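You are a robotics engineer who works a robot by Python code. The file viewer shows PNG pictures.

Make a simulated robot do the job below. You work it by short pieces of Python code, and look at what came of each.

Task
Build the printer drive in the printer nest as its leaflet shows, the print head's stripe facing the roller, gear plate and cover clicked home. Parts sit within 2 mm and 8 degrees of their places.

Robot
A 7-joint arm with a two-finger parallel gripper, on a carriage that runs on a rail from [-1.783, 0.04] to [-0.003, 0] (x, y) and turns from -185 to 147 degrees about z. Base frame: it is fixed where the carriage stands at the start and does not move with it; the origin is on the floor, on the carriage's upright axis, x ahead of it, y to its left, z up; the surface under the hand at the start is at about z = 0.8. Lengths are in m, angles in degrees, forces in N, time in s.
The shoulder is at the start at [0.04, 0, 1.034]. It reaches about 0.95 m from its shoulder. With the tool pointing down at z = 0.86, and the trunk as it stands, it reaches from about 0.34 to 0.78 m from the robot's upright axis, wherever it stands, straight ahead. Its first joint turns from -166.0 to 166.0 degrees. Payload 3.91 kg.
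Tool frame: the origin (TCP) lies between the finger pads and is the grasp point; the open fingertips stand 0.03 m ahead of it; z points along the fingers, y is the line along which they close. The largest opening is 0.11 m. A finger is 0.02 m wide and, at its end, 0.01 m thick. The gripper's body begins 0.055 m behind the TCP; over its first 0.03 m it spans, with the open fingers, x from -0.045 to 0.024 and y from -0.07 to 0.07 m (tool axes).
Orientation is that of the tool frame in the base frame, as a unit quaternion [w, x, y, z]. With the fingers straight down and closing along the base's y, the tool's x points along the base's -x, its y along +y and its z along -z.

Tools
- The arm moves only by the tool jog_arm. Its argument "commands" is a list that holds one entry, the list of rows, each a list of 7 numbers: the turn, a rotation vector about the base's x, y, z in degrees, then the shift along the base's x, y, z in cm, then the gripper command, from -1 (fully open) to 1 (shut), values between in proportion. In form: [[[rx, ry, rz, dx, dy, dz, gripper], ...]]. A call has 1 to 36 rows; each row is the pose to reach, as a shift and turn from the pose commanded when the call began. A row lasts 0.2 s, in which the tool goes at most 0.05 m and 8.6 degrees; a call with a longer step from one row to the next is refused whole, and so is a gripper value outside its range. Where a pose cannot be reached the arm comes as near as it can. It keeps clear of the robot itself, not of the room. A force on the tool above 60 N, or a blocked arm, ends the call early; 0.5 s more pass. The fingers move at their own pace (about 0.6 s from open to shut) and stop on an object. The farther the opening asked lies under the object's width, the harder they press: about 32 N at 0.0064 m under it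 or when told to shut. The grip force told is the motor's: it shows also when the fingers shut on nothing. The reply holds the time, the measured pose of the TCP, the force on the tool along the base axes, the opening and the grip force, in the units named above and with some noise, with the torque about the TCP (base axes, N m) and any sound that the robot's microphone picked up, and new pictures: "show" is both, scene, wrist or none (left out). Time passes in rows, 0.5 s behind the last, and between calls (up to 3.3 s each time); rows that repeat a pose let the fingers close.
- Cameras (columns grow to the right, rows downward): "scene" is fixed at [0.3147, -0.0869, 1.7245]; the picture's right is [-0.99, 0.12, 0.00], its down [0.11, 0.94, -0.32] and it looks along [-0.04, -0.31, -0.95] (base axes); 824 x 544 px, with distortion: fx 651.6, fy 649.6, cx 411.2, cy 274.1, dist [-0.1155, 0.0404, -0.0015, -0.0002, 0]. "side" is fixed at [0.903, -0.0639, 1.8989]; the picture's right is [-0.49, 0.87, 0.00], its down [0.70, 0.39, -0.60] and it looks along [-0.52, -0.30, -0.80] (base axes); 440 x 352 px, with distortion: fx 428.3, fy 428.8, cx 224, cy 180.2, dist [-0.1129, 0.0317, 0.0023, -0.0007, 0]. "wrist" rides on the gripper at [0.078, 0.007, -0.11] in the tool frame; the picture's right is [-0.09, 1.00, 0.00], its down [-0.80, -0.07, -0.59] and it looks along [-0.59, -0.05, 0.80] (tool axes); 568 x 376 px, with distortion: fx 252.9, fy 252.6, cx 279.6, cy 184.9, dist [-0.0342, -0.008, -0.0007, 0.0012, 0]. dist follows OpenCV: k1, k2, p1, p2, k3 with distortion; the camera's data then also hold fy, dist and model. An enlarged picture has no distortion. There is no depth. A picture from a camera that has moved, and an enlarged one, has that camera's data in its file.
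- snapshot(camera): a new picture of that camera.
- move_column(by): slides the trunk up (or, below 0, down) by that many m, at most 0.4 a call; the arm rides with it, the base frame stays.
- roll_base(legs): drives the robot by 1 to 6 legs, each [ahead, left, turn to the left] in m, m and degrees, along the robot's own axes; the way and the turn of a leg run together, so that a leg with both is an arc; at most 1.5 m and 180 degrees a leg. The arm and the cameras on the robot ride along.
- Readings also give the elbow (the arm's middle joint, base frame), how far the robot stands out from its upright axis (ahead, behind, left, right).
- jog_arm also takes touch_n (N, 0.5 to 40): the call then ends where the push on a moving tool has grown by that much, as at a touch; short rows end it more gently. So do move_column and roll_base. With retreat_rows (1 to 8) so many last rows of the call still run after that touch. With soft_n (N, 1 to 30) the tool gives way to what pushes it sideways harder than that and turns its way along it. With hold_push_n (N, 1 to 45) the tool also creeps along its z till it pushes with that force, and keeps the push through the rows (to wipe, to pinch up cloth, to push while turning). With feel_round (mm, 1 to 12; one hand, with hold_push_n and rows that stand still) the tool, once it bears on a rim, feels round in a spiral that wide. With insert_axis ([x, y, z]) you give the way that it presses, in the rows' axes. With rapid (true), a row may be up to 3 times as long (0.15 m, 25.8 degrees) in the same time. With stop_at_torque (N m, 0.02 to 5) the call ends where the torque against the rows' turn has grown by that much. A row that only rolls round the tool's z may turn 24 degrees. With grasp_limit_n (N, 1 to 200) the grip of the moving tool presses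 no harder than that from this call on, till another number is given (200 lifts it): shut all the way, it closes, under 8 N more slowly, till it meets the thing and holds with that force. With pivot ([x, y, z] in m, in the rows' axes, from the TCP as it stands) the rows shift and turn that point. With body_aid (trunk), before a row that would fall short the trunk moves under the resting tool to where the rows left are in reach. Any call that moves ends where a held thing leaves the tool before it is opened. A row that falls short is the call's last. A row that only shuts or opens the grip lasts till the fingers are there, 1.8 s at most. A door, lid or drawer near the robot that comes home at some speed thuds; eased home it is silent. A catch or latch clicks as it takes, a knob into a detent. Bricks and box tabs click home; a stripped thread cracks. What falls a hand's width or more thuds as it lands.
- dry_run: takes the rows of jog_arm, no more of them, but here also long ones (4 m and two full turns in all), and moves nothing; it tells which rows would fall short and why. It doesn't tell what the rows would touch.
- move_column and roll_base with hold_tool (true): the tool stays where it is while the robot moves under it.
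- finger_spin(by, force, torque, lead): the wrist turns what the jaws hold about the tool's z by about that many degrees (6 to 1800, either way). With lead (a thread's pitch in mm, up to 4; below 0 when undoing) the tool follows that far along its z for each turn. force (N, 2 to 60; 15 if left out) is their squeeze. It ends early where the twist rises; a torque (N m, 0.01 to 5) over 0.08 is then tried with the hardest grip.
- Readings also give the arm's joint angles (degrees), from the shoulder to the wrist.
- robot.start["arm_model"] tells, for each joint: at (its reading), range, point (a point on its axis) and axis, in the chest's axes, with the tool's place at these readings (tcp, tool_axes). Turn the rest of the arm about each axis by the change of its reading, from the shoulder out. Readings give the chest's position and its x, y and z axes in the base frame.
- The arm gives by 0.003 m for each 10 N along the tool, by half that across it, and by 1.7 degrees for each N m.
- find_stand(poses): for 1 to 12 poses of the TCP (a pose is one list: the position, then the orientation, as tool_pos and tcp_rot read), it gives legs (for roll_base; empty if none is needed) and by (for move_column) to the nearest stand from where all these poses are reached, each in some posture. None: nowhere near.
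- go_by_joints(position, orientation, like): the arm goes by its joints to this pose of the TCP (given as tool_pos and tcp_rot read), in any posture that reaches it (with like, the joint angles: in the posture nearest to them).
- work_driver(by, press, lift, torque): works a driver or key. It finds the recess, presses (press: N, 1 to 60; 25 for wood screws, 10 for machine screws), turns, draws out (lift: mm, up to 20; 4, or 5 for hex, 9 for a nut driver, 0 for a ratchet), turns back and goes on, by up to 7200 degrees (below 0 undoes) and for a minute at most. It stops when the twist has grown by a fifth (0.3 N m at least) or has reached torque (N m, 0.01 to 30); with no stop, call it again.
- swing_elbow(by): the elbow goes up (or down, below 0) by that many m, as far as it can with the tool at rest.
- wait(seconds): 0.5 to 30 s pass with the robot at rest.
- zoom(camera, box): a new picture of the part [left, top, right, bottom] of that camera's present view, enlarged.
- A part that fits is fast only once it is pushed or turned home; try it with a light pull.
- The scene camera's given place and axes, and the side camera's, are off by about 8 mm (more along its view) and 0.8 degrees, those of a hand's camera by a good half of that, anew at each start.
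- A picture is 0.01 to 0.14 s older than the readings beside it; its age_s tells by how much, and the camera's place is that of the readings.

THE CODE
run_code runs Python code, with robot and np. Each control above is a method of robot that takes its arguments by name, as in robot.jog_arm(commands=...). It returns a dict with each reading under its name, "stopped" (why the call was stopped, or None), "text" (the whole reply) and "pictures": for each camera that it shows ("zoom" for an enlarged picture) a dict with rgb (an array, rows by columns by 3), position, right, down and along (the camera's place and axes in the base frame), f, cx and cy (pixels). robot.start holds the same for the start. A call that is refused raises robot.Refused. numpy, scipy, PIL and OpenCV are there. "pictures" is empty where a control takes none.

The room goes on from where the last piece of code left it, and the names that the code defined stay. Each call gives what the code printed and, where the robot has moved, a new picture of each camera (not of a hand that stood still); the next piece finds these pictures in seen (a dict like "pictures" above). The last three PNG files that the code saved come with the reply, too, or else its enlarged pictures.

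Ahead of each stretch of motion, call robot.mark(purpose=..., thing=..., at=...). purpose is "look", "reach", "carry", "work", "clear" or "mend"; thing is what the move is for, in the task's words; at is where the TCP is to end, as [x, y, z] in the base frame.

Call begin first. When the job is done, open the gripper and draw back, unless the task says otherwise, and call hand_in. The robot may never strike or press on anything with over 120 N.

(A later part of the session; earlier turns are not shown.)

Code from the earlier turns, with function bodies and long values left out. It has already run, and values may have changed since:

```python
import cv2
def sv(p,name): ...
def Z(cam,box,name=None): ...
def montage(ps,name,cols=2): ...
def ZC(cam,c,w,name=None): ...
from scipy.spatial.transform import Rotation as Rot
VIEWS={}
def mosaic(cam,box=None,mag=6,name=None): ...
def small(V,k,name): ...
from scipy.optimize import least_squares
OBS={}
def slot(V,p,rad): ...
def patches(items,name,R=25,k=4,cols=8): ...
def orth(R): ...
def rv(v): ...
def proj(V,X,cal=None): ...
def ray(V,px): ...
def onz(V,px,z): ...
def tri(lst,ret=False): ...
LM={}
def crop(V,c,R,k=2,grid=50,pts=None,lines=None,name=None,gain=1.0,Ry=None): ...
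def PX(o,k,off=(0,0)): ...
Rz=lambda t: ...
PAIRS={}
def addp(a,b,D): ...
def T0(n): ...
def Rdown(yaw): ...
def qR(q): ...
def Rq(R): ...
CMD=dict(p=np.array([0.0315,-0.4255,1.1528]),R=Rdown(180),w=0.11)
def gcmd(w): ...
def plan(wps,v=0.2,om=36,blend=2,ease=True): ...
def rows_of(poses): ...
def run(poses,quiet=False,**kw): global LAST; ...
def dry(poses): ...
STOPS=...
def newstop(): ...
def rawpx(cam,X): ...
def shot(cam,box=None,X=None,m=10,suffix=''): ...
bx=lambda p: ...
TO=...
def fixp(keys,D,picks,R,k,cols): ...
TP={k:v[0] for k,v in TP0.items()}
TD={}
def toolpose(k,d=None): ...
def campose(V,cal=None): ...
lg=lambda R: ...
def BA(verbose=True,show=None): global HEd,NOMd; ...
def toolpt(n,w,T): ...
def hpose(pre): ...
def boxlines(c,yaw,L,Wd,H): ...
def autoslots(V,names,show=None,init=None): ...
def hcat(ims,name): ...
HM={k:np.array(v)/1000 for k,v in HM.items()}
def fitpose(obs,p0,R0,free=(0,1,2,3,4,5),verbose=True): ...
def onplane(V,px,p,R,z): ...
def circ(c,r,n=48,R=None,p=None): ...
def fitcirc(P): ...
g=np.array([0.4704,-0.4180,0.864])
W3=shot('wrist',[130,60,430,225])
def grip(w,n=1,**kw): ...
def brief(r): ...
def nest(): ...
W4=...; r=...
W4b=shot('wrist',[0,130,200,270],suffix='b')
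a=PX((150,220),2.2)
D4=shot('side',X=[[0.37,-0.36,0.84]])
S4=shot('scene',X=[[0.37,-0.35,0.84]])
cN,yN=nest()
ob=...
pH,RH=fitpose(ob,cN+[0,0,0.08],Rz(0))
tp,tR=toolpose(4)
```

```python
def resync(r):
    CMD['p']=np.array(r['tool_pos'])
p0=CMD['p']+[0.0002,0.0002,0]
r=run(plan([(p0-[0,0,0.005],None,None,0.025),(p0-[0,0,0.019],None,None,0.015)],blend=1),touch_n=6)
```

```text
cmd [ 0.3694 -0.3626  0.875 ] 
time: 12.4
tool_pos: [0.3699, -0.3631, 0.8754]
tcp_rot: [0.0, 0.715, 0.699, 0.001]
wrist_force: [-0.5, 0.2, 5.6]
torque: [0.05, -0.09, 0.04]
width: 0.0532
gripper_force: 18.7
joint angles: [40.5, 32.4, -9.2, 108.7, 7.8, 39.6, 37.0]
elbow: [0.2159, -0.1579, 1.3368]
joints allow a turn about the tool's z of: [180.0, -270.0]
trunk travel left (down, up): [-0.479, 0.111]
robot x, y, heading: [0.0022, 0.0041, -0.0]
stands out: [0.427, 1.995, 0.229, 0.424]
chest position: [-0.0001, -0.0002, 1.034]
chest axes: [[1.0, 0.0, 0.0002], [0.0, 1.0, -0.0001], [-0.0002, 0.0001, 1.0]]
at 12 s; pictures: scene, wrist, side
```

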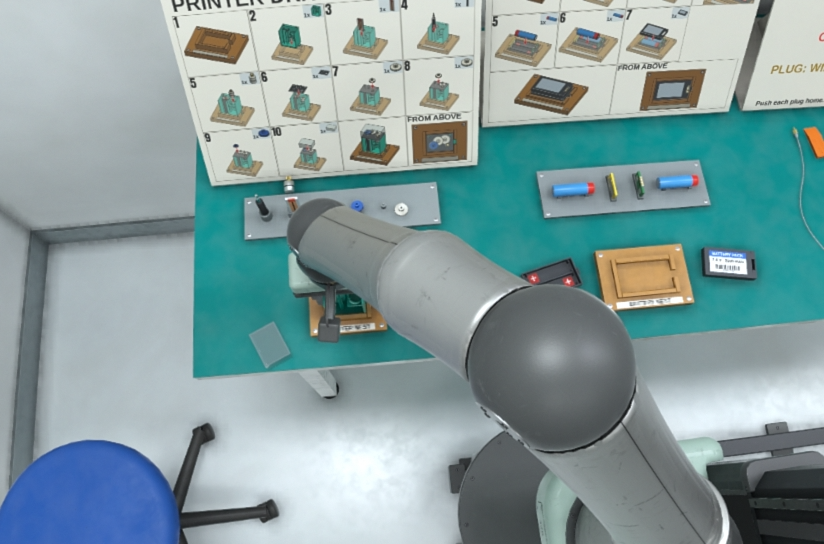

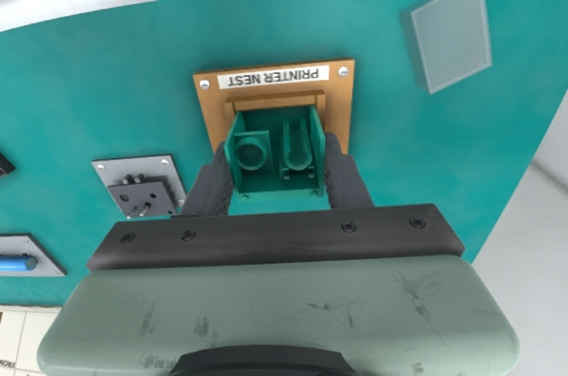

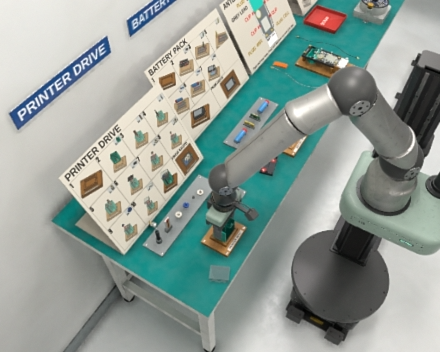

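```python
k=newstop(); W5=shot('wrist',[80,50,400,225]); autoslots(W5,['N3','N4','G4','G3'],'c.png')
hd=np.array([T0(n) for n in('hdBL','hdBR','hdFR','hdFL')]); cHd=hd.mean(0); u=hd[0]-hd[1]+hd[3]-hd[2]; print(cHd,np.degrees(np.arctan2(u[1],u[0])))
robot.mark(purpose='clear',thing='printer drive housing',at=[0.3694,-0.3626,0.922])
r=grip(0.072,quiet=True); brief(r)
gh=cHd+[-0.004,0.0005,0.026]
robot.mark(purpose='reach',thing='print head',at=gh.tolist())
r=run(plan([(CMD['p']+[0,0,0.055],None,None,0.12),([gh[0],gh[1],0.925],Rdown(178.6),0.02),(gh+[0,0,0.012],None,None,0.08)]),quiet=True); brief(r)
k=newstop(); W6=shot('wrist',[130,0,430,225]); small(W6,1,'a.png')
```

```text
[ 0.4331 -0.5146  0.8621] -2.3708705334789397
t 13.4 pos [0.37, -0.363, 0.8755] F [0.0, -0.1, 0.3] T [-0.01, -0.03, -0.01] w 0.0724 gf 0.1 {'mean force': [-0.26, 0.15, 0.51]}
t 17.6 pos [0.4301, -0.5153, 0.9004] F [0.6, -0.5, -1.2] T [0.02, 0.02, 0.0] w 0.0213 gf 0.1 {}
at 18 s; pictures: scene, wrist, side, c.png, a.png
```

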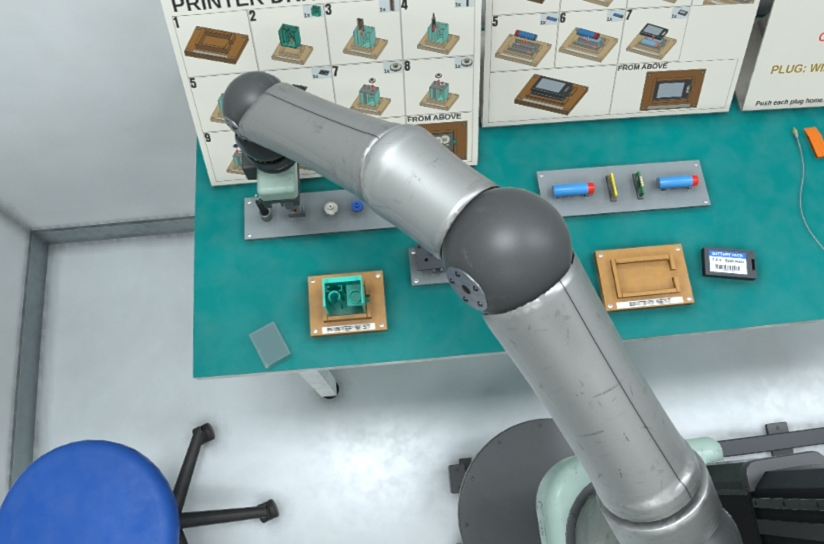

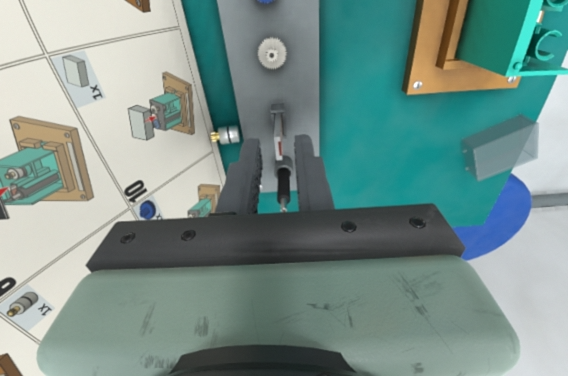

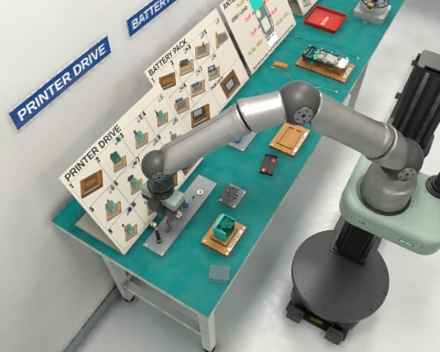

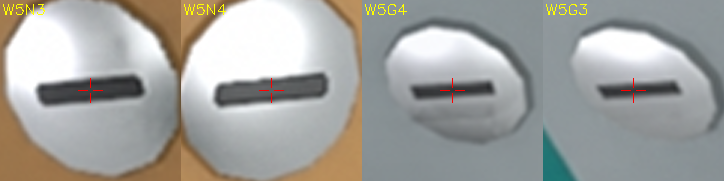

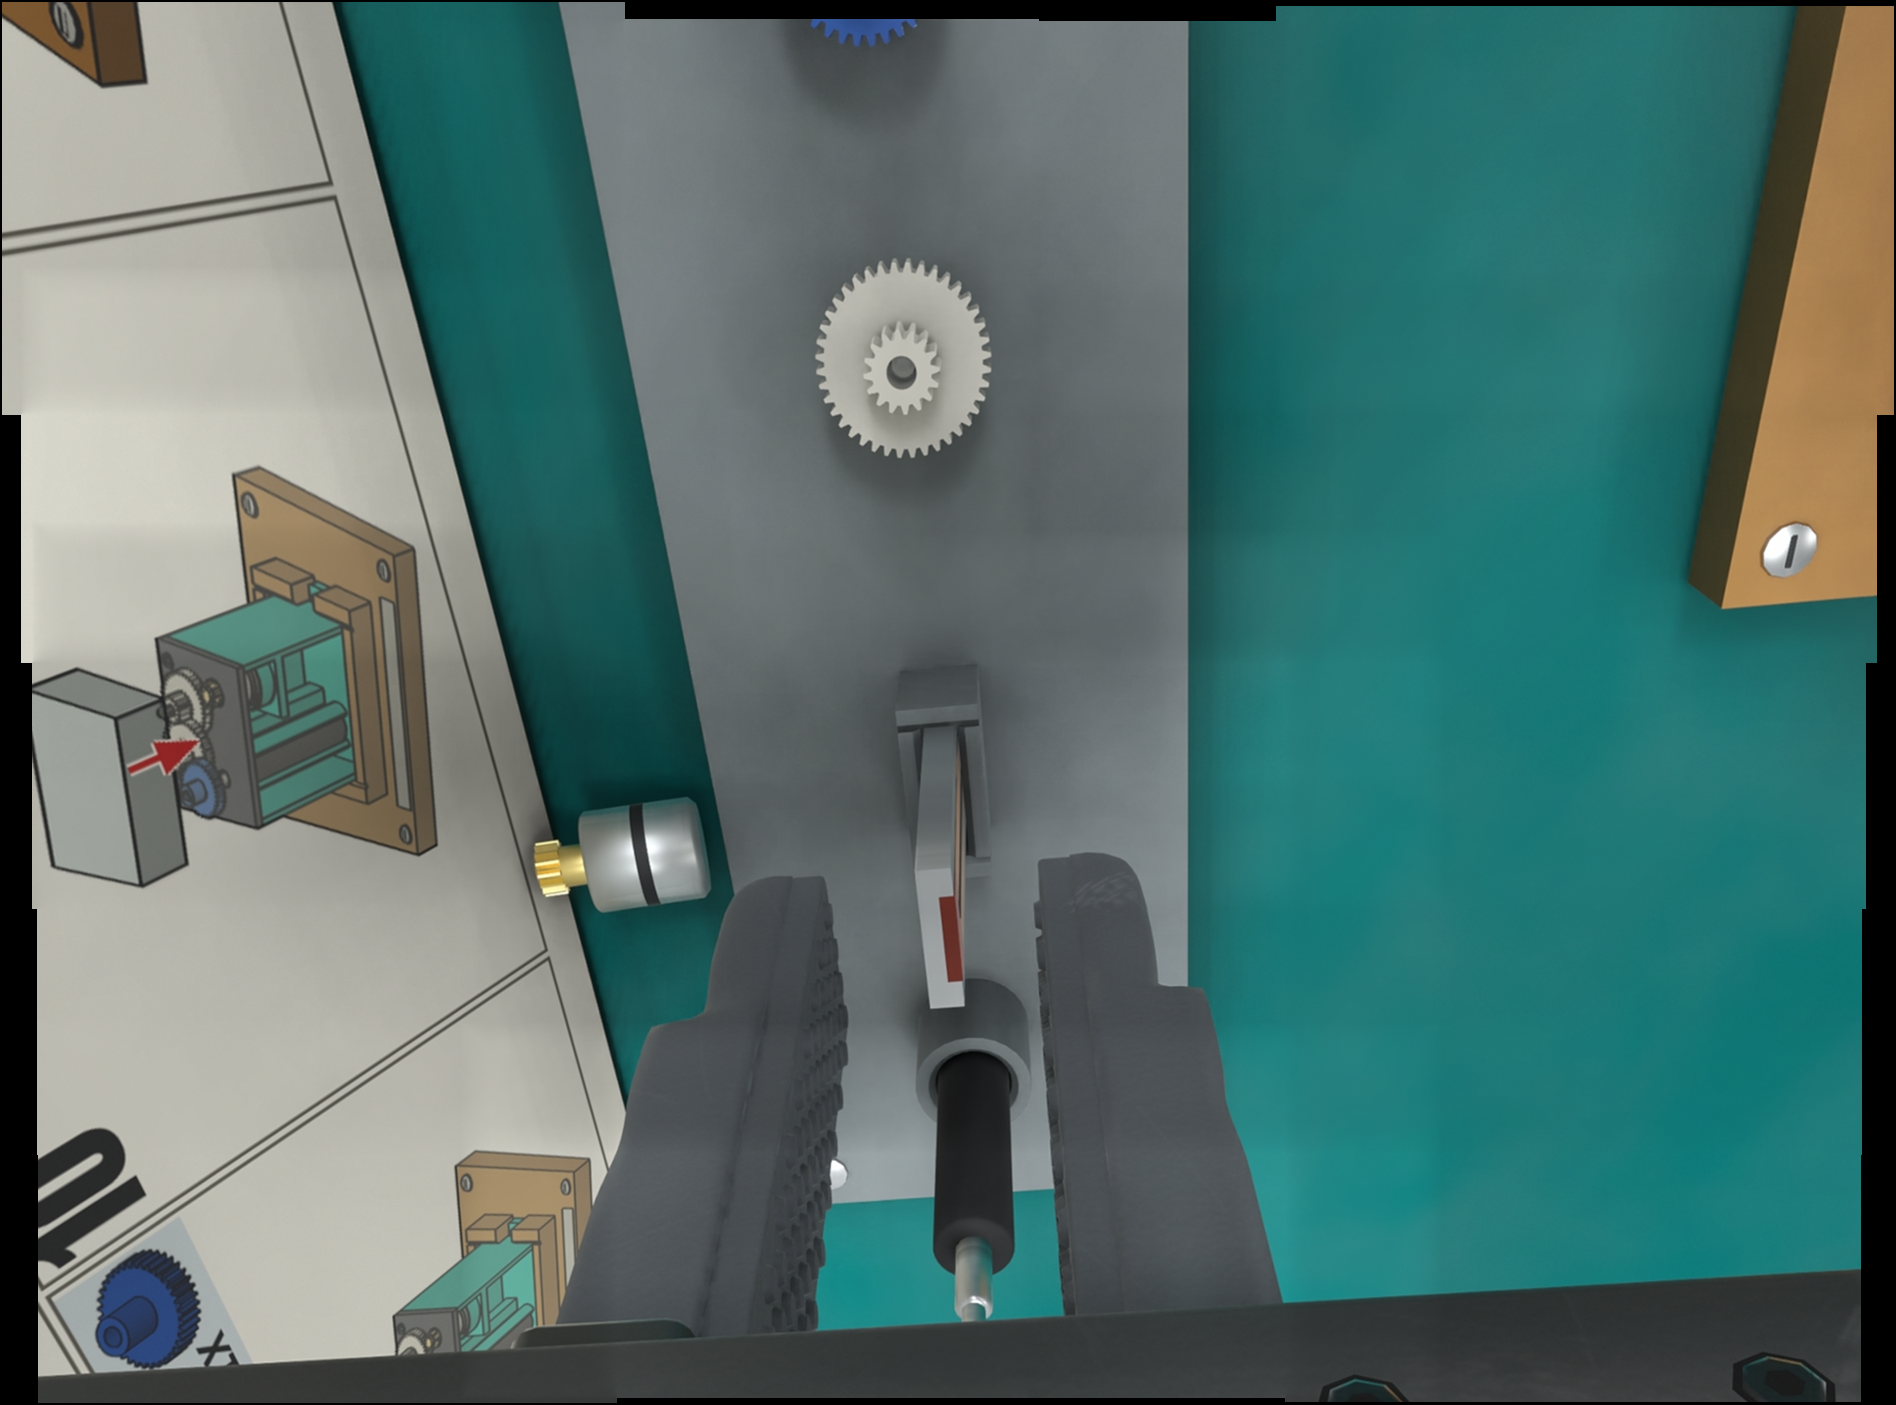

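```python
autoslots(W6,['N1'])
OBS['W6','gA']=np.array([901.6,373.])
for n,p in {'hdBR':(915,871),'hdFR':(952,868),'hdBL':(930,1008),'hdFL':(964,1006)}.items():
    OBS['W6',n]=np.array(p,float); OBS['S0',n],OBS['D0',n]=PAIRS[n]
S6=shot('scene',X=[[0.37,-0.36,0.84]]); D6=shot('side',X=[[0.37,-0.36,0.84]])
autoslots(S6,['N1','N2','N3','N4']); autoslots(D6,['N1','N3','N4'])
BA(show=3); cN,yN=nest(); print(cN,yN)
hd=np.array([LM[n] for n in('hdBL','hdBR','hdFR','hdFL')]); cHd=hd.mean(0); u=hd[0]-hd[1]+hd[3]-hd[2]; print(cHd,np.degrees(np.arctan2(u[1],u[0])),np.linalg.norm(u)/2,np.linalg.norm(hd[0]-hd[3]))
tp,tR=toolpose(6); print('head top in tool',(cHd-tp)@tR*1000)
def seg(a,b,n=12,m=0.08):
    a=np.array(a)/1000.;b=np.array(b)/1000.; t=np.linspace(m,1-m,n)[:,None]; d=(b-a)/np.linalg.norm(b-a); return np.c_[a+(b-a)*t,np.tile(d,(n,1))]
def arc(c,r,a0=0,a1=360,n=24):
    t=np.radians(np.linspace(a0,a1,n,endpoint=False)); return np.c_[(np.array(c)+r*np.c_[np.cos(t),np.sin(t),0*t])/1000.,-np.sin(t),np.cos(t),0*t]
def findedges(V,X,Dr,rng,thr=2.0):
    if 'fl' not in V: V['fl']=cv2.GaussianBlur(V['rgb'].astype(np.float32),(0,0),0.8)
    P=proj(V,X); T=proj(V,X+Dr*1e-4)-P; T/=np.linalg.norm(T,axis=1)[:,None]; N=np.c_[-T[:,1],T[:,0]]
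    s=np.arange(-rng-1,rng+1.01,0.25); prof=0
    for o in(-2,-1,0,1,2):
        G=(P+o*T)[:,None,:]+s[None,:,None]*N[:,None,:]
        prof=prof+cv2.remap(V['fl'],G[...,0].astype(np.float32),G[...,1].astype(np.float32),cv2.INTER_CUBIC)/5
    g=np.linalg.norm(prof[:,8:]-prof[:,:-8],axis=2)/2; ss=s[4:-4]
    j=np.argmax(g*np.exp(-0.5*(ss/(rng*1.0))**2),1); gm=g[np.arange(len(j)),j]
    for _ in range(6):
        jp=np.minimum(j+1,len(ss)-1); jm=np.maximum(j-1,0); ar=np.arange(len(j))
        j=np.where(g[ar,jp]>g[ar,j],jp,np.where(g[ar,jm]>g[ar,j],jm,j))
    ok=(gm>thr)&(j>0)&(j<len(ss)-1)
    return P+ss[j][:,None]*N,N,ok
def edgefit(model,x0,rngs=(8,4,2.5,2),prior=None,verbose=True):
    """model(x)-> list of (V, E[n,6] in world)"""
    x=np.array(x0,float)
    for rng in rngs:
        M=model(x); Fd=[findedges(V,E[:,:3],E[:,3:],max(1.5,rng*{'wrist':1,'scene':0.6,'side':0.4}[V['cam']])) for V,E in M]
        def f(x):
            r=[(((proj(V,E[:,:3])-Q)*N).sum(1))[ok] for (V,E),(Q,N,ok) in zip(model(x),Fd)]
            if prior is not None: r.append((x-np.array(x0))/np.array(prior))
            return np.concatenate(r)
        o=least_squares(f,x,x_scale=0.001,loss='cauchy',f_scale=max(0.5,rng/4)); x=o.x
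    if verbose: print('edgefit n',len(o.fun),'med',np.median(np.abs(o.fun)).round(2),'in<1px',(np.abs(o.fun)<1).mean().round(2))
    return x
def W_(E,p,R): return np.c_[p+E[:,:3]@R.T,E[:,3:]@R.T]
def rigidfit(lst,p0,R0,free=(0,1,2,3,4,5),**kw):
    free=list(free)
    def full(x): d=np.zeros(6); d[free]=x; return np.array(p0)+d[:3],rv(d[3:])@R0
    def model(x):
        p,R=full(x); return [(V,E(V,p,R) if callable(E) else W_(E,p,R)) for V,E in lst]
    x=edgefit(model,np.zeros(len(free)),**kw); p,R=full(x)
    print('  pose',p*1000,'rpy',Rot.from_matrix(R).as_euler('xyz',degrees=True).round(2)); return p,R
HTOP=np.vstack([seg((-27,-20,0),(27,-20,0)),seg((-27,-20,0),(-27,20,0)),seg((27,-20,0),(27,20,0)),seg((-25,-13,0),(24.5,-13,0)),seg((-25.1,-13,0),(-25.1,20,0)),seg((24.6,-13,0),(24.6,20,0)),seg((-27,20,0),(-25.1,20,0),3,.35),seg((27,20,0),(24.6,20,0),3,.35),seg((-25,17,-18),(-4,17,-18))])
pH,RH=rigidfit([(S6,HTOP),(D6,HTOP)],cN+[0,0,0.0612],Rz(np.radians(yN)),(0,1,2,5),rngs=(4,3,2))
print((pH-cN)*1000)
hcat([crop(D6,proj(D6,pH-[0,0,.03]),110,3,lines=boxlines(pH,RH,.054,.04,.062)[:1]),crop(S6,proj(S6,pH-[0,0,.03]),165,2,lines=boxlines(pH,RH,.054,.04,.062)[:1])],'a.png')
```

```text
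scene [  3.8714 -16.1375   4.056 ] [-0.5344  0.2464 -0.105 ]
side [ -3.302  -2.785 -11.835] [-0.4516  0.1958 -0.4079]
HE [  80.8166    9.4965 -118.4162] [-0.0185 -0.3125 -0.358 ] sd [0.1866 0.0633 1.0883] {'sx': np.float64(23.5), 'sy1': np.float64(25.12), 'sy2': np.float64(45.77), 'sz': np.float64(-64.03), 'fx': np.float64(5.52), 'fy': np.float64(16.44), 'fz': np.float64(-48.73), 'ca': np.float64(9.64), 'cl': np.float64(30.52), 'cy': np.float64(0.97)}
{'S0': 0.3, 'D0': 0.3, 'W0': 0.7, 'W1': 0.3, 'W2': 0.2, 'W4': 0.5, 'W4b': 0.5, 'W3': 0.2, 'W5': 0.1, 'W6': 0.1, 'S6': 0.3, 'D6': 0.1, 'W0cM-': 1.5, 'W0cP+': 0.8, 'W0cP-': 1.3, 'W2cM+': 1.3, 'W2cM-': 0.9, 'W2cP+': 0.9}
N1 [ 0.4159 -0.4023  0.8128] sd [0.2937 0.2965 1.115 ] N size 0.09585 0.07589 0.28593
4 -rd [-0.86  0.85  0.36] [-0.08 -0.24  0.05] -cmd [-0.6  -0.54  0.46] [ 0.17 -0.16  0.  ] -cam [0.8  0.05 0.41] [ 0.02 -0.19 -0.03]
5 -rd [-0.52  0.06  1.08] [-0.04  0.04 -0.06] -cmd [-0.07 -0.44  1.48] [ 0.04 -0.04  0.05] -cam [1.09 0.22 0.33] [-0.07  0.1  -0.06]
6 -rd [ 0.12  0.8  -0.44] [ 0.13 -0.12 -0.05] -cmd [ 1.13 -0.38 -0.1 ] [ 0.02 -0.   -0.26] -cam [-0.06  0.06  0.26] [ 0.07 -0.02 -0.  ]
[ 0.3689 -0.3632  0.8128] -1.3784845314897618
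[ 0.4333 -0.5148  0.8622] -1.878207817367027 0.01801867628137096 0.004058764716533126
head top in tool [-3.0718 -0.1794 37.792 ]
edgefit n 168 med 0.23 in<1px 1.0
  pose [ 369.3462 -363.0858  873.7517] rpy [ 0.    0.   -1.39]
[ 0.4192  0.1085 60.9107]
at 18 s; pictures: a.png
```

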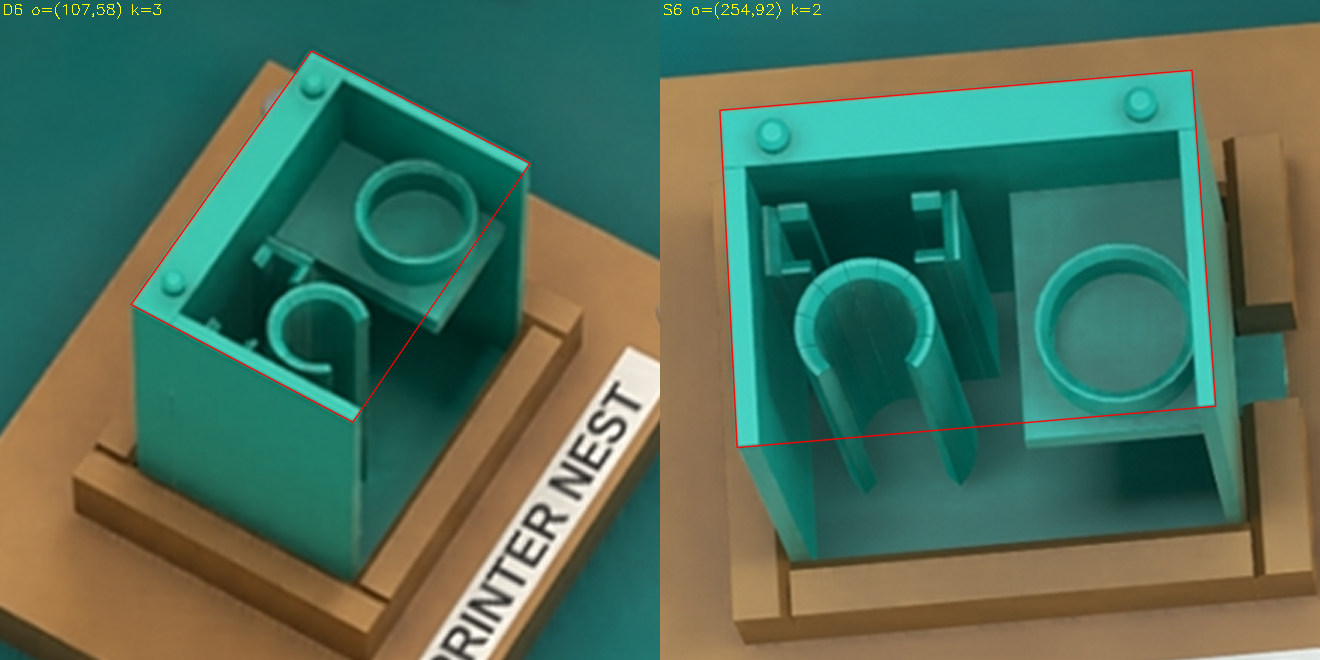

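```python
p1=CMD['p']+tR@(np.array([1.3,-0.2,12.3])/1000)
r=run(plan([(p1,None,0.016,0.05)],blend=1),quiet=True); brief(r)
r=grip(0,grasp_limit_n=20,quiet=True); brief(r)
Hw=lambda x,y,z: pH+RH@np.array([x,y,z])/1000
if 0.001<r['width']<0.0055:
    tgt=Hw(12.4-4.4,-6.65,0)
    robot.mark(purpose='carry',thing='print head',at=(tgt+[0,0,0.031]).tolist())
    r=run(plan([(p1+[0,0,0.022],None,None,0.06),([p1[0],p1[1],0.95],None,None,0.15),([0.5*(p1[0]+tgt[0]),0.5*(p1[1]+tgt[1]),0.972],None,None),([tgt[0],tgt[1],0.972],None,None,0.15),([tgt[0],tgt[1],0.9595],None,None,0.05)]),quiet=True); brief(r)
    k=newstop(); W7=shot('wrist',[150,0,410,200]); D7=shot('side',X=[[0.37,-0.36,0.84],[0.377,-0.37,0.94]]); S7=shot('scene',X=[[0.37,-0.36,0.85]])
    hcat([crop(W7,proj(W7,pH+[0,0,-.01]),450,1,Ry=450),crop(D7,proj(D7,pH+[0,0,.01]),112,3,Ry=150)],'a.png')
```

```text
t 18.9 pos [0.428, -0.5137, 0.8879] F [0.1, 0.2, 1.2] T [0.03, 0.04, -0.02] w 0.0158 gf 0.1 {}
t 20.1 pos [0.428, -0.5137, 0.8878] F [-0.4, 0.5, 0.3] T [-0.03, -0.01, -0.03] w 0.003 gf 19.7 {'mean force': [-0.05, -0.31, 0.18]}
t 22.6 pos [0.377, -0.369, 0.959] F [0.0, -0.9, -0.2] T [0.02, 0.01, -0.01] w 0.003 gf 19.7 {}
at 23 s; pictures: scene, wrist, side, a.png
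```

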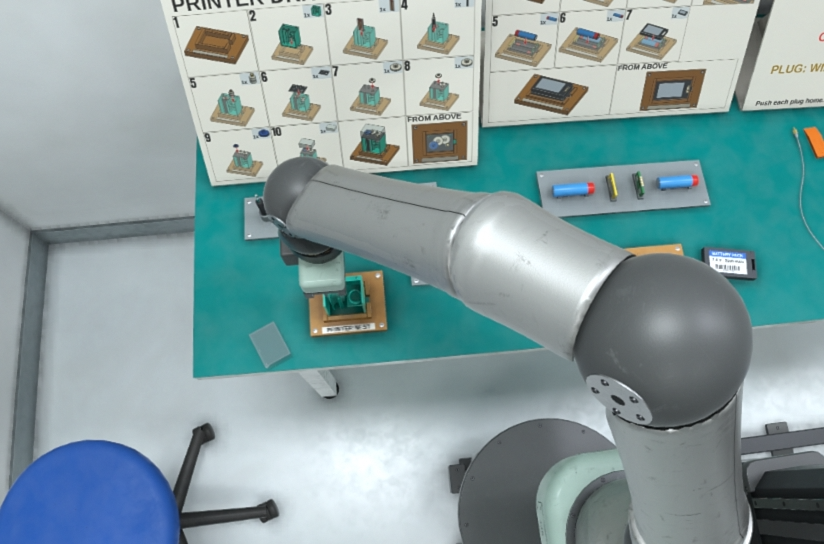

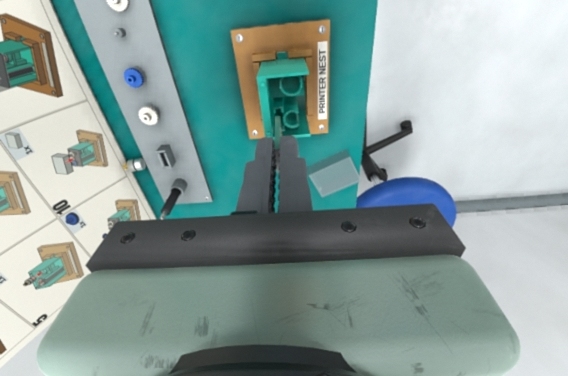

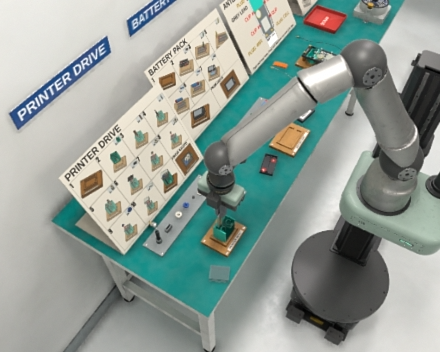

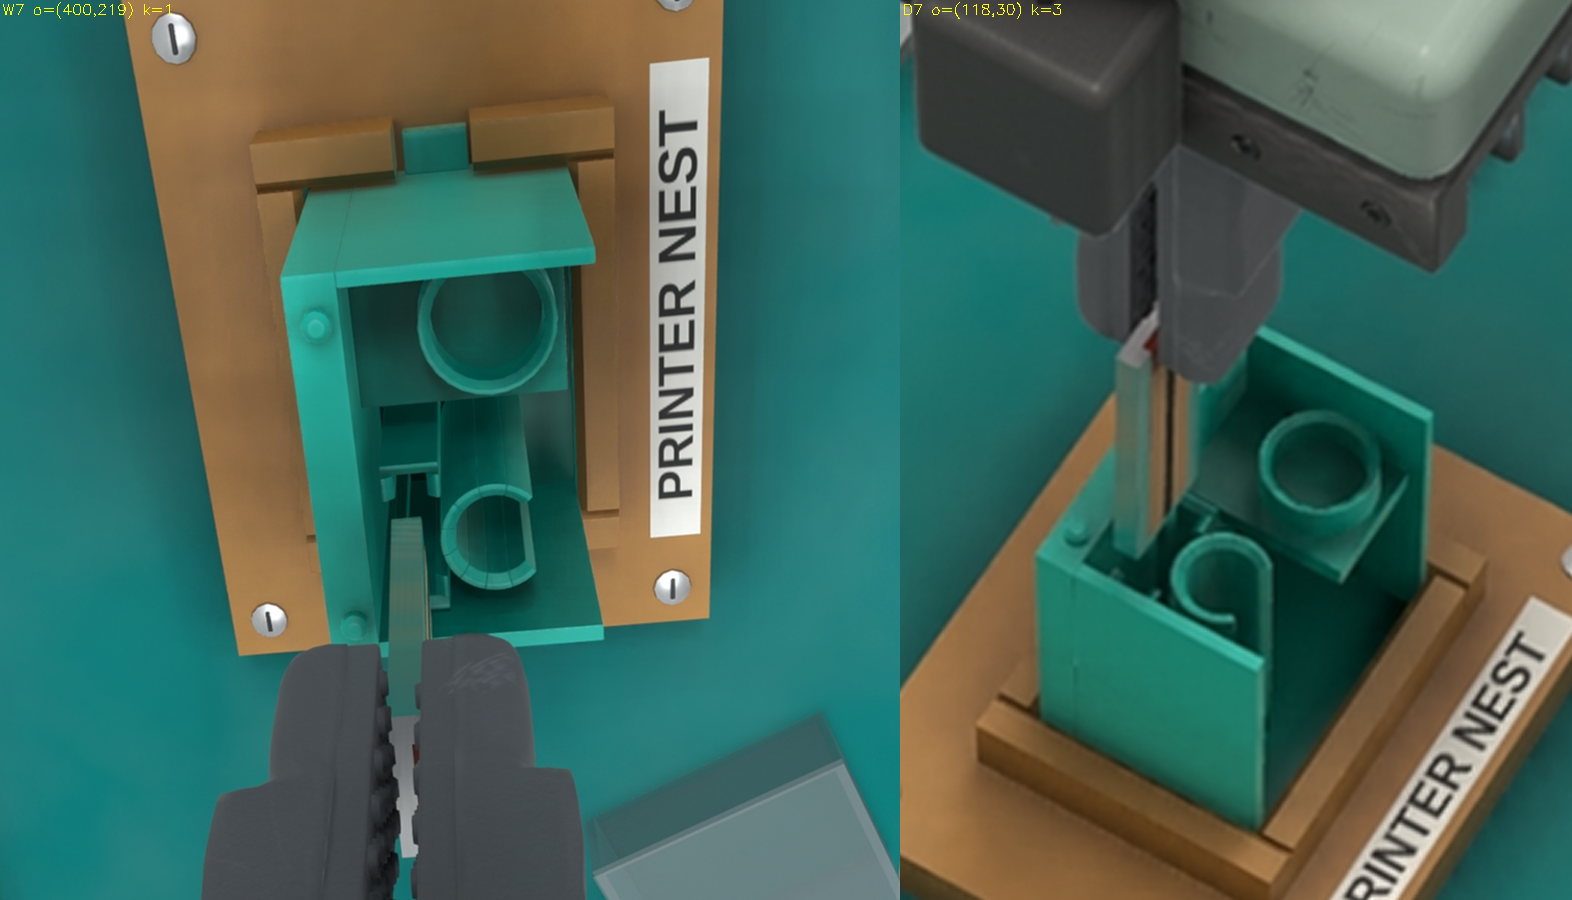

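```python
def localize(V,names,extra=None,show=None):
    autoslots(V,names,show); k=V['stop']
    ns=[n for (v,n) in OBS if v==V['name'] and n in LM]
    def f(x):
        TD[k]=x; return np.r_[np.concatenate([proj(V,LM[n])-OBS[V['name'],n] for n in ns])/0.3,x/np.array([.001]*3+[.003]*3),lg(toolpose(k)[1]@STOPS[k]['cmd'][1].T)/0.003]
    o=least_squares(f,TD.get(k,np.zeros(6)),x_scale=0.001); TD[k]=o.x; p,R=toolpose(k)
    print('loc',k,'res',(np.abs(o.fun[:2*len(ns)]).max()*0.3).round(2),'p',p*1000,'-cmd',((p-STOPS[k]['cmd'][0])*1000).round(2),np.degrees(lg(R@STOPS[k]['cmd'][1].T)).round(2),'-rd',(o.x[:3]*1000).round(2))
    return p,R
tp,tR=localize(W7,['N1','N2','N3','N4','T4'])
inH=lambda X:(np.asarray(X)-pH)@RH*1000
_=rigidfit([(W7,HTOP)],pH,RH,(0,1,5),rngs=(4,3,2))
p0=tp+tR@np.array([-4.4,0,25.5])/1000; R0=tR@Rdown(180).T
L=boxlines(p0,R0,.018,.004,.058)
hcat([crop(W7,proj(W7,p0-[0,0,.02]),70,3,Ry=190),crop(W7,proj(W7,p0-[0,0,.02]),70,3,Ry=190,lines=L),crop(D7,proj(D7,p0-[0,0,.03]),35,8,Ry=65),crop(D7,proj(D7,p0-[0,0,.03]),25,8,Ry=65,lines=L)],'a.png')
```

```text
loc 7 res 3.0 p [ 378.2942 -371.5949  959.6989] -cmd [ 1.11 -1.67  0.2 ] [ 0.87  0.55 -0.29] -rd [ 1.29 -2.59  0.7 ]
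edgefit n 57 med 0.41 in<1px 0.84
  pose [ 369.9281 -362.6787  873.7517] rpy [ 0.    0.   -1.47]
at 23 s; pictures: a.png
```

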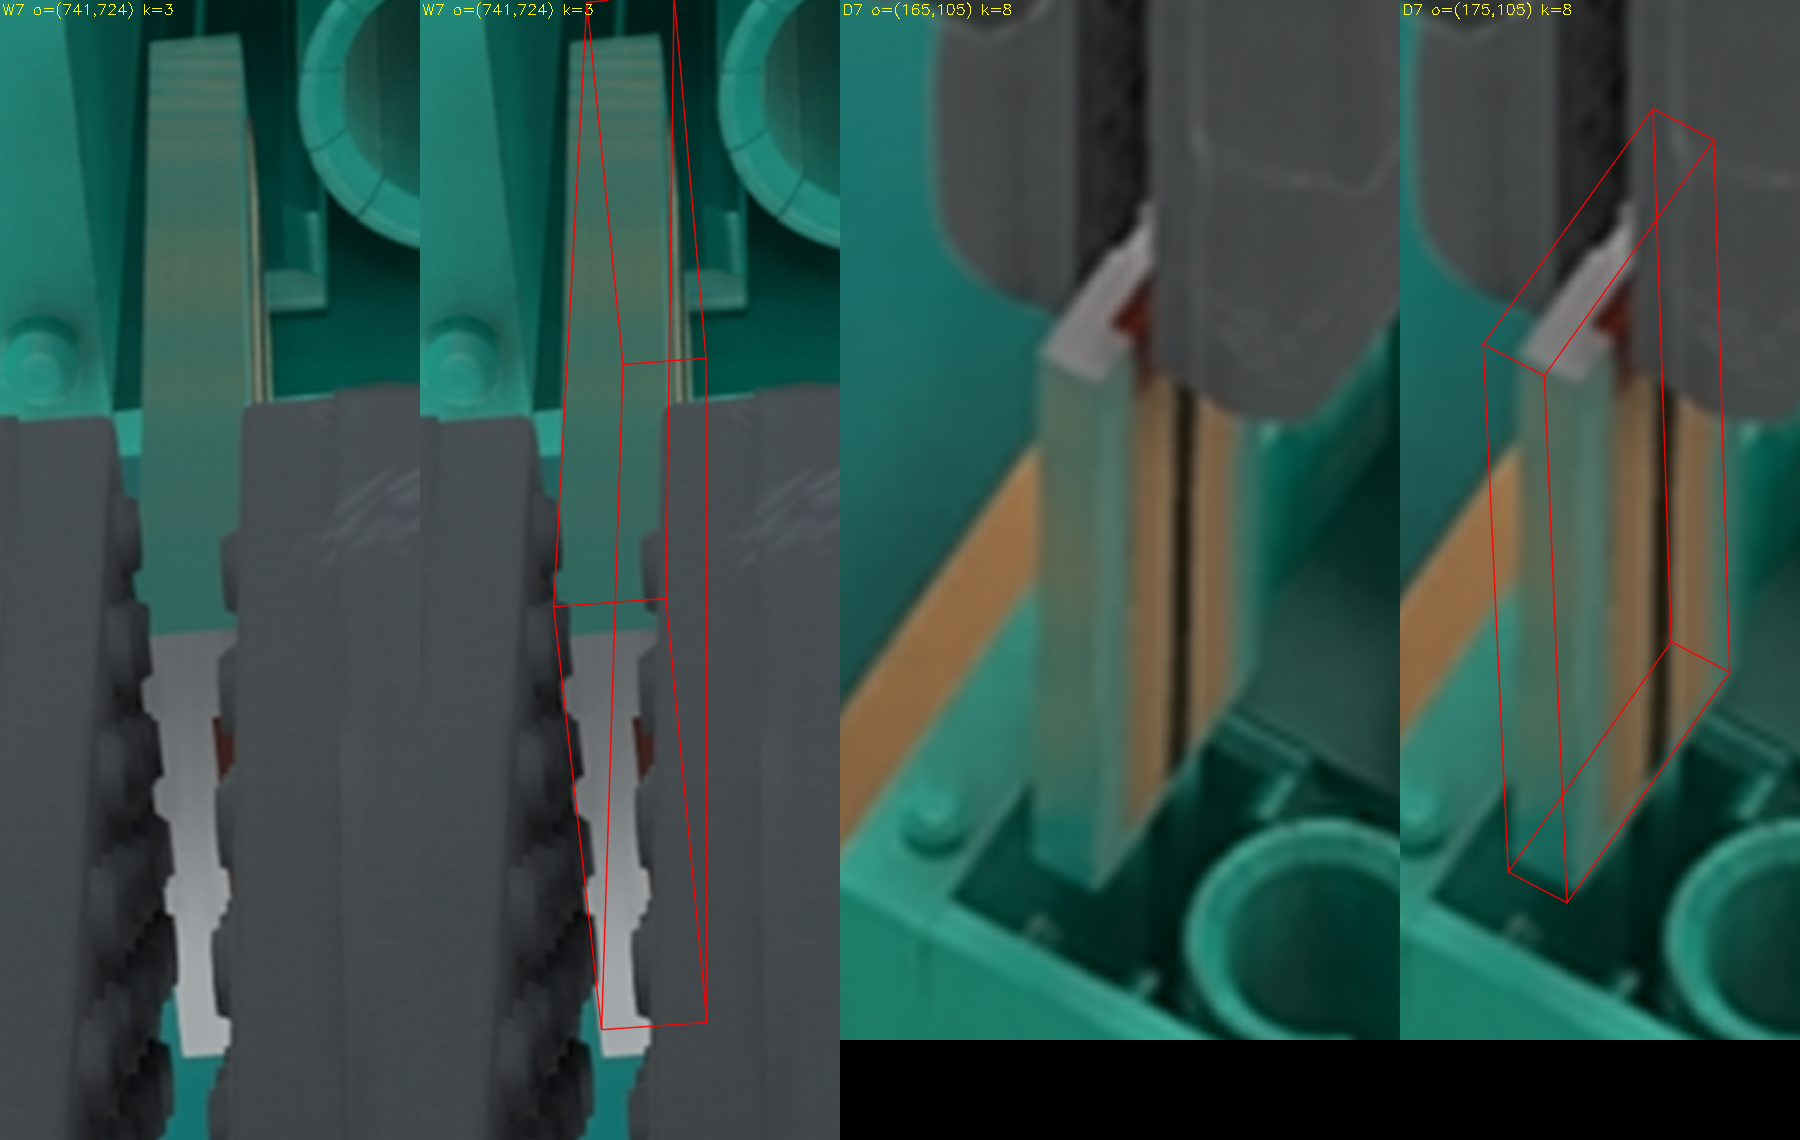

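```python
def findscrew(V,n):
    p=proj(V,LM[n]); rad=V['f']*0.0033/np.linalg.norm(campose(V)[0]-LM[n]); R=int(rad*2.3)
    x0=int(p[0])-R; y0=int(p[1])-R
    if x0<0 or y0<0 or x0+2*R>=V['rgb'].shape[1] or y0+2*R>=V['rgb'].shape[0]: return None
    P=V['rgb'][y0:y0+2*R+1,x0:x0+2*R+1].astype(np.float32).min(2)
    ci=(proj(V,circ(LM[n]-[0,0,0.0008],0.0033,24))-p); r2=int(np.abs(ci).max()+4)
    T=np.zeros((2*r2+1,2*r2+1),np.uint8); cv2.fillPoly(T,[np.int32((ci+r2)*16)],255,cv2.LINE_AA,4)
    sl=proj(V,np.array(boxlines(LM[n],-1.38,.0042,.0008,0)[0]))-p; cv2.fillPoly(T,[np.int32((sl+r2)*16)],0,cv2.LINE_AA,4)
    if r2>=R: return p
    m=cv2.matchTemplate(P,T.astype(np.float32),cv2.TM_CCOEFF_NORMED); j=np.unravel_index(m.argmax(),m.shape)
    if m.max()<0.5: return None
    return np.array([x0+j[1]+r2,y0+j[0]+r2],float)
def localize(V,names,show=None):
    k=V['stop']; TD[k]=np.zeros(6)
    for n in names: OBS.pop((V['name'],n),None)
    init={n:findscrew(V,n) for n in names}; init={n:p for n,p in init.items() if p is not None}
    autoslots(V,list(init),show,init)
    ns=[(VIEWS[v],n) for (v,n) in OBS if v[0]=='W' and VIEWS[v]['stop']==k and n in LM]
    ts=[(VIEWS[v],n,px) for (v,n),px in TO.items() if VIEWS[v]['stop']==k and v[0]!='W']
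    def f(x):
        TD[k]=x; p,R=toolpose(k)
        return np.r_[np.concatenate([proj(U,LM[n])-OBS[U['name'],n] for U,n in ns]+[proj(U,p+R@toolpt(n,STOPS[k]['w'],TP))-px for U,n,px in ts])/0.4,x/np.array([.001]*3+[.003]*3),lg(R@STOPS[k]['cmd'][1].T)/0.003]
    o=least_squares(f,np.zeros(6),x_scale=0.001); o=least_squares(f,o.x,x_scale=0.001,loss='cauchy',f_scale=2); TD[k]=o.x; p,R=toolpose(k)
    print('loc',k,{q[1]:round(float(np.hypot(*o.fun[2*i:2*i+2])*0.4),1) for i,q in enumerate(ns+ts)},'p',(p*1000).round(2),'-cmd',((p-STOPS[k]['cmd'][0])*1000).round(2),np.degrees(lg(R@STOPS[k]['cmd'][1].T)).round(2),'-rd',(o.x[:3]*1000).round(2))
    return p,R
a=PX((118,30),3,(900,0)); TO['D7','m2']=a(1243,146); TO['D7','m3']=a(1376,214)
tp,tR=localize(W7,['N1','N2','N3','N4','T4'],'c.png')
_=rigidfit([(W7,HTOP)],pH,RH,(0,1,5),rngs=(4,3,2))
a=PX((741,724),3); b=PX((165,105),8,(840,0)); mm=lambda *v:np.array(v)/1000.
for Lh in(57,58,59):
    ob=[(W7,mm(-9,-2,-Lh),a(150,41)),(W7,mm(-9,2,-Lh),a(239,34)),(W7,mm(9,-2,0),a(183,1056)),(W7,mm(-9,0,0),a(193,631)),(D7,mm(9,-2,0),b(1037,351)),(D7,mm(9,2,0),b(1101,381)),(D7,mm(9,-2,-Lh),b(1034,858)),(D7,mm(9,2,-Lh),b(1095,889))]
    p1,R1=fitpose(ob,p0,R0); print(Lh,'top',inH(p1),'bot',inH(p1-R1[:,2]*Lh/1000),'in tool',(p1-tp)@tR*1000)
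```

```text
loc 7 {'N1': 0.1, 'N2': 0.2, 'N3': 0.1, 'N4': 0.2, 'm2': 0.6, 'm3': 0.7} p [ 376.52 -369.38  959.46] -cmd [-0.66  0.55 -0.04] [ 0.04 -0.24 -0.25] -rd [-0.48 -0.38  0.46]
edgefit n 77 med 0.27 in<1px 0.97
  pose [ 369.1085 -363.0311  873.7517] rpy [ 0.    0.   -1.35]
fit [ 381.833  -369.4582  934.6494] rpy [-0.7753 -0.5399 -1.5949] rms 0.62
57 top [12.6378 -6.0674 60.8977] bot [13.1721 -6.8406  3.9054] in tool [-5.2061  0.0535 24.8309]
fit [ 381.677  -369.43    934.9586] rpy [-0.8328 -0.9252 -1.6308] rms 1.08
58 top [12.4811 -6.043  61.207 ] bot [13.414  -6.8899  3.2207] in tool [-5.0507  0.0774 24.521 ]
fit [ 381.5199 -369.4017  935.2677] rpy [-0.888  -1.2973 -1.6672] rms 1.56
59 top [12.3234 -6.0185 61.5161] bot [13.6545 -6.9393  2.5383] in tool [-4.8941  0.1014 24.2112]
at 23 s; pictures: c.png
```

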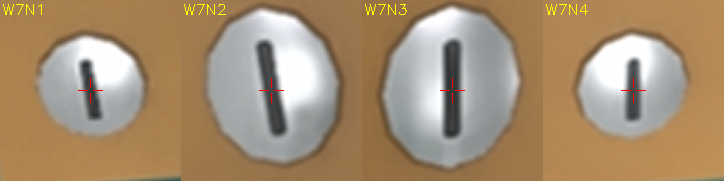

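```python
Lh=56
ob=[(W7,mm(-9,-2,-Lh),a(150,41)),(W7,mm(-9,2,-Lh),a(239,34)),(W7,mm(9,-2,0),a(183,1056)),(W7,mm(-9,0,0),a(193,631)),(D7,mm(9,-2,0),b(1037,351)),(D7,mm(9,2,0),b(1101,381)),(D7,mm(9,-2,-Lh),b(1034,858)),(D7,mm(9,2,-Lh),b(1095,889))]
p1,R1=fitpose(ob,p0,R0); print(inH(p1))
def moveobj(p1,R1,p2,R2):
    """commanded tool pose that takes a held object from (p1,R1) to (p2,R2)"""
    dR=R2@R1.T; return p2+dR@(CMD['p']-p1), dR@CMD['R']
pa,Ra=moveobj(p1,R1,Hw(12.3,-6.6,52),RH)
r=run(plan([(pa,Ra,None,0.025),(pa-[0,0,0.009],None,None,0.014),(pa-[0,0,0.0458],None,None,0.025)],blend=1),touch_n=3,quiet=True); brief(r); print(CMD['p'])
k=newstop(); W8=shot('wrist',[190,0,380,200]); tp,tR=localize(W8,['N1','N2','N3','N4']); print('tip',inH(tp+tR[:,2]*0.0305))
crop(W8,proj(W8,pH+[0,0,-.0]),400,1,name='a.png');
```

```text
fit [ 381.9878 -369.4863  934.34  ] rpy [-0.7154 -0.1407 -1.5596] rms 0.34
[12.7932 -6.0917 60.5883]
t 25.9 pos [0.3769, -0.3729, 0.9047] F [-2.3, 1.2, -0.1] T [0.07, 0.14, 0.03] w 0.0033 gf 19.6 {}
[ 0.3767 -0.3708  0.9051]
loc 8 {'N1': 0.1, 'N2': 0.4, 'N3': 1.1, 'N4': 0.9} p [ 376.94 -371.24  905.16] -cmd [ 0.2  -0.48  0.04] [ 0.06 -0.13 -0.1 ] -rd [0.04 1.66 0.46]
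tip [ 7.7779 -7.5532  0.9081]
at 26 s; pictures: scene, wrist, side, a.png
```

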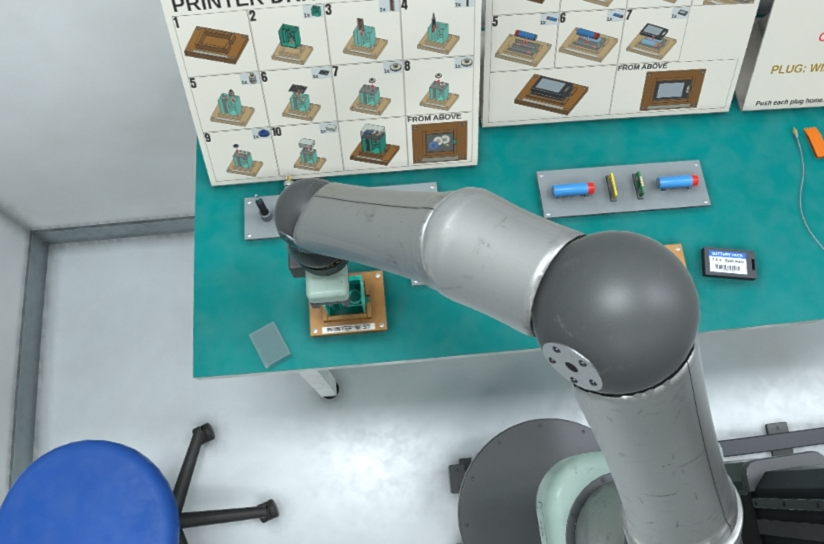

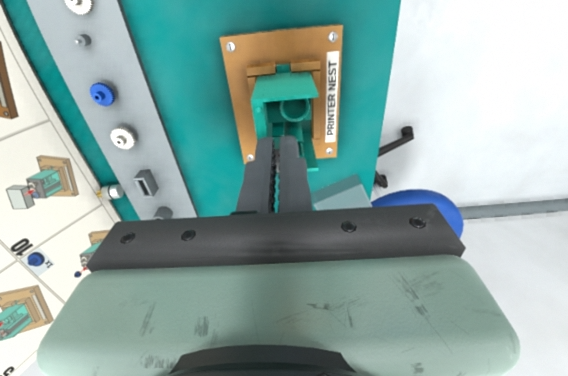

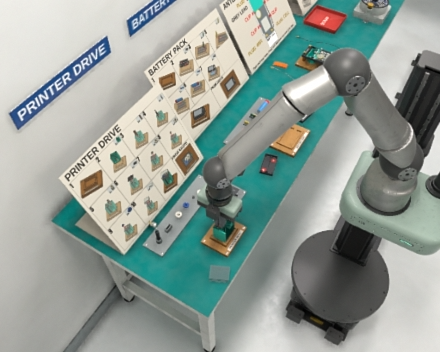

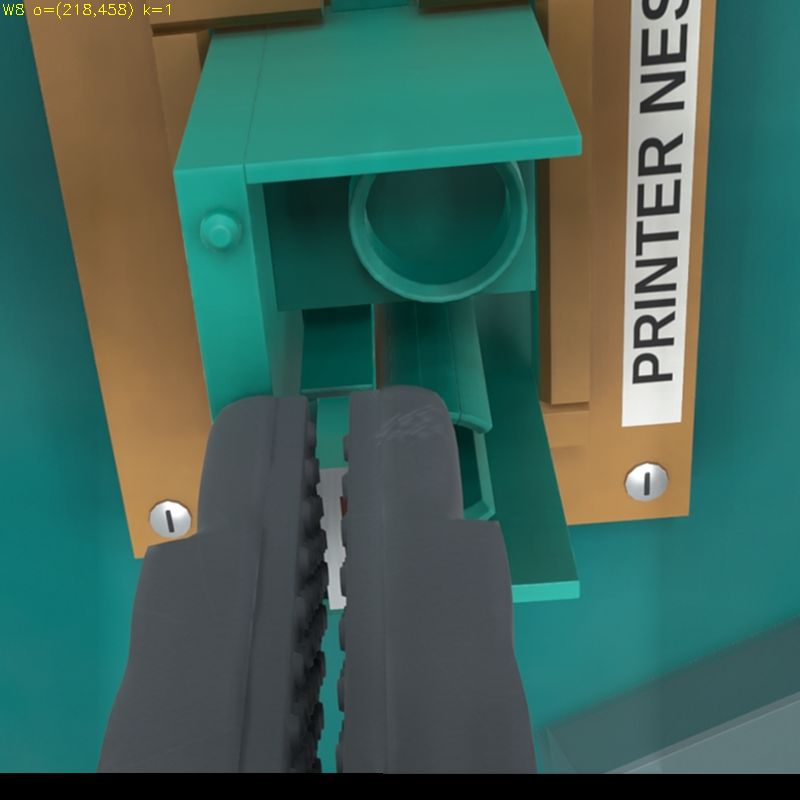

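```python
for n in('rtip','rsh','rtop','rhold'): print(n,T0(n))
gr=(T0('rsh')+T0('rtop'))/2; gr[2]=T0('rtop')[2]+0.0025+0.0305; gr+=[-0.0004,0.0004,0]
robot.mark(purpose='clear',thing='print head',at=(CMD['p']+[0,0,0.025]).tolist())
r=grip(0.014,quiet=True); brief(r)
robot.mark(purpose='reach',thing='roller',at=gr.tolist())
r=run(plan([(CMD['p']+[0,0,0.028],None,None,0.1),([gr[0],gr[1],0.935],Rdown(178.6),0.02),(gr,None,None,0.07)]),quiet=True); brief(r)
k=newstop(); W9=shot('wrist',[170,0,460,200]); S9=shot('scene',X=[[0.37,-0.36,0.84]]); D9=shot('side',X=[[0.37,-0.36,0.84]])
tp,tR=localize(W9,['N1','T1','T4'])
print('roller in tool',(T0('rsh')-tp)@tR*1000,(T0('rtop')-tp)@tR*1000)
hcat([crop(W9,proj(W9,T0('rtop')),330,1,pts=[T0(n) for n in('rtip','rsh','rtop')]),crop(S9,proj(S9,pH-[0,0,.03]),140,2,Ry=165),crop(D9,proj(D9,pH-[0,0,.03]),85,3,Ry=110)],'a.png')
```

```text
rtip [ 0.4803 -0.5161  0.8825]
rsh [ 0.4803 -0.516   0.8726]
rtop [ 0.4802 -0.516   0.8616]
rhold [ 0.4804 -0.516   0.8215]
t 26.6 pos [0.377, -0.3726, 0.9047] F [0.1, -0.3, -0.4] T [0.01, -0.01, 0.0] w 0.0141 gf 0.0 {'mean force': [-0.67, -0.06, -0.24]}
t 29.2 pos [0.4805, -0.5151, 0.8946] F [0.1, 0.2, 0.7] T [-0.04, 0.02, -0.02] w 0.0199 gf 0.0 {}
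loc 9 {'N1': 0.0} p [ 480.71 -514.96  894.69] -cmd [0.82 0.62 0.06] [ 0.   -0.06  0.06] -rd [0.21 0.14 0.09]
roller in tool [ 0.3744 -1.0053 22.0698] [ 0.4839 -1.0695 33.0553]
at 29 s; pictures: scene, wrist, side, a.png
```

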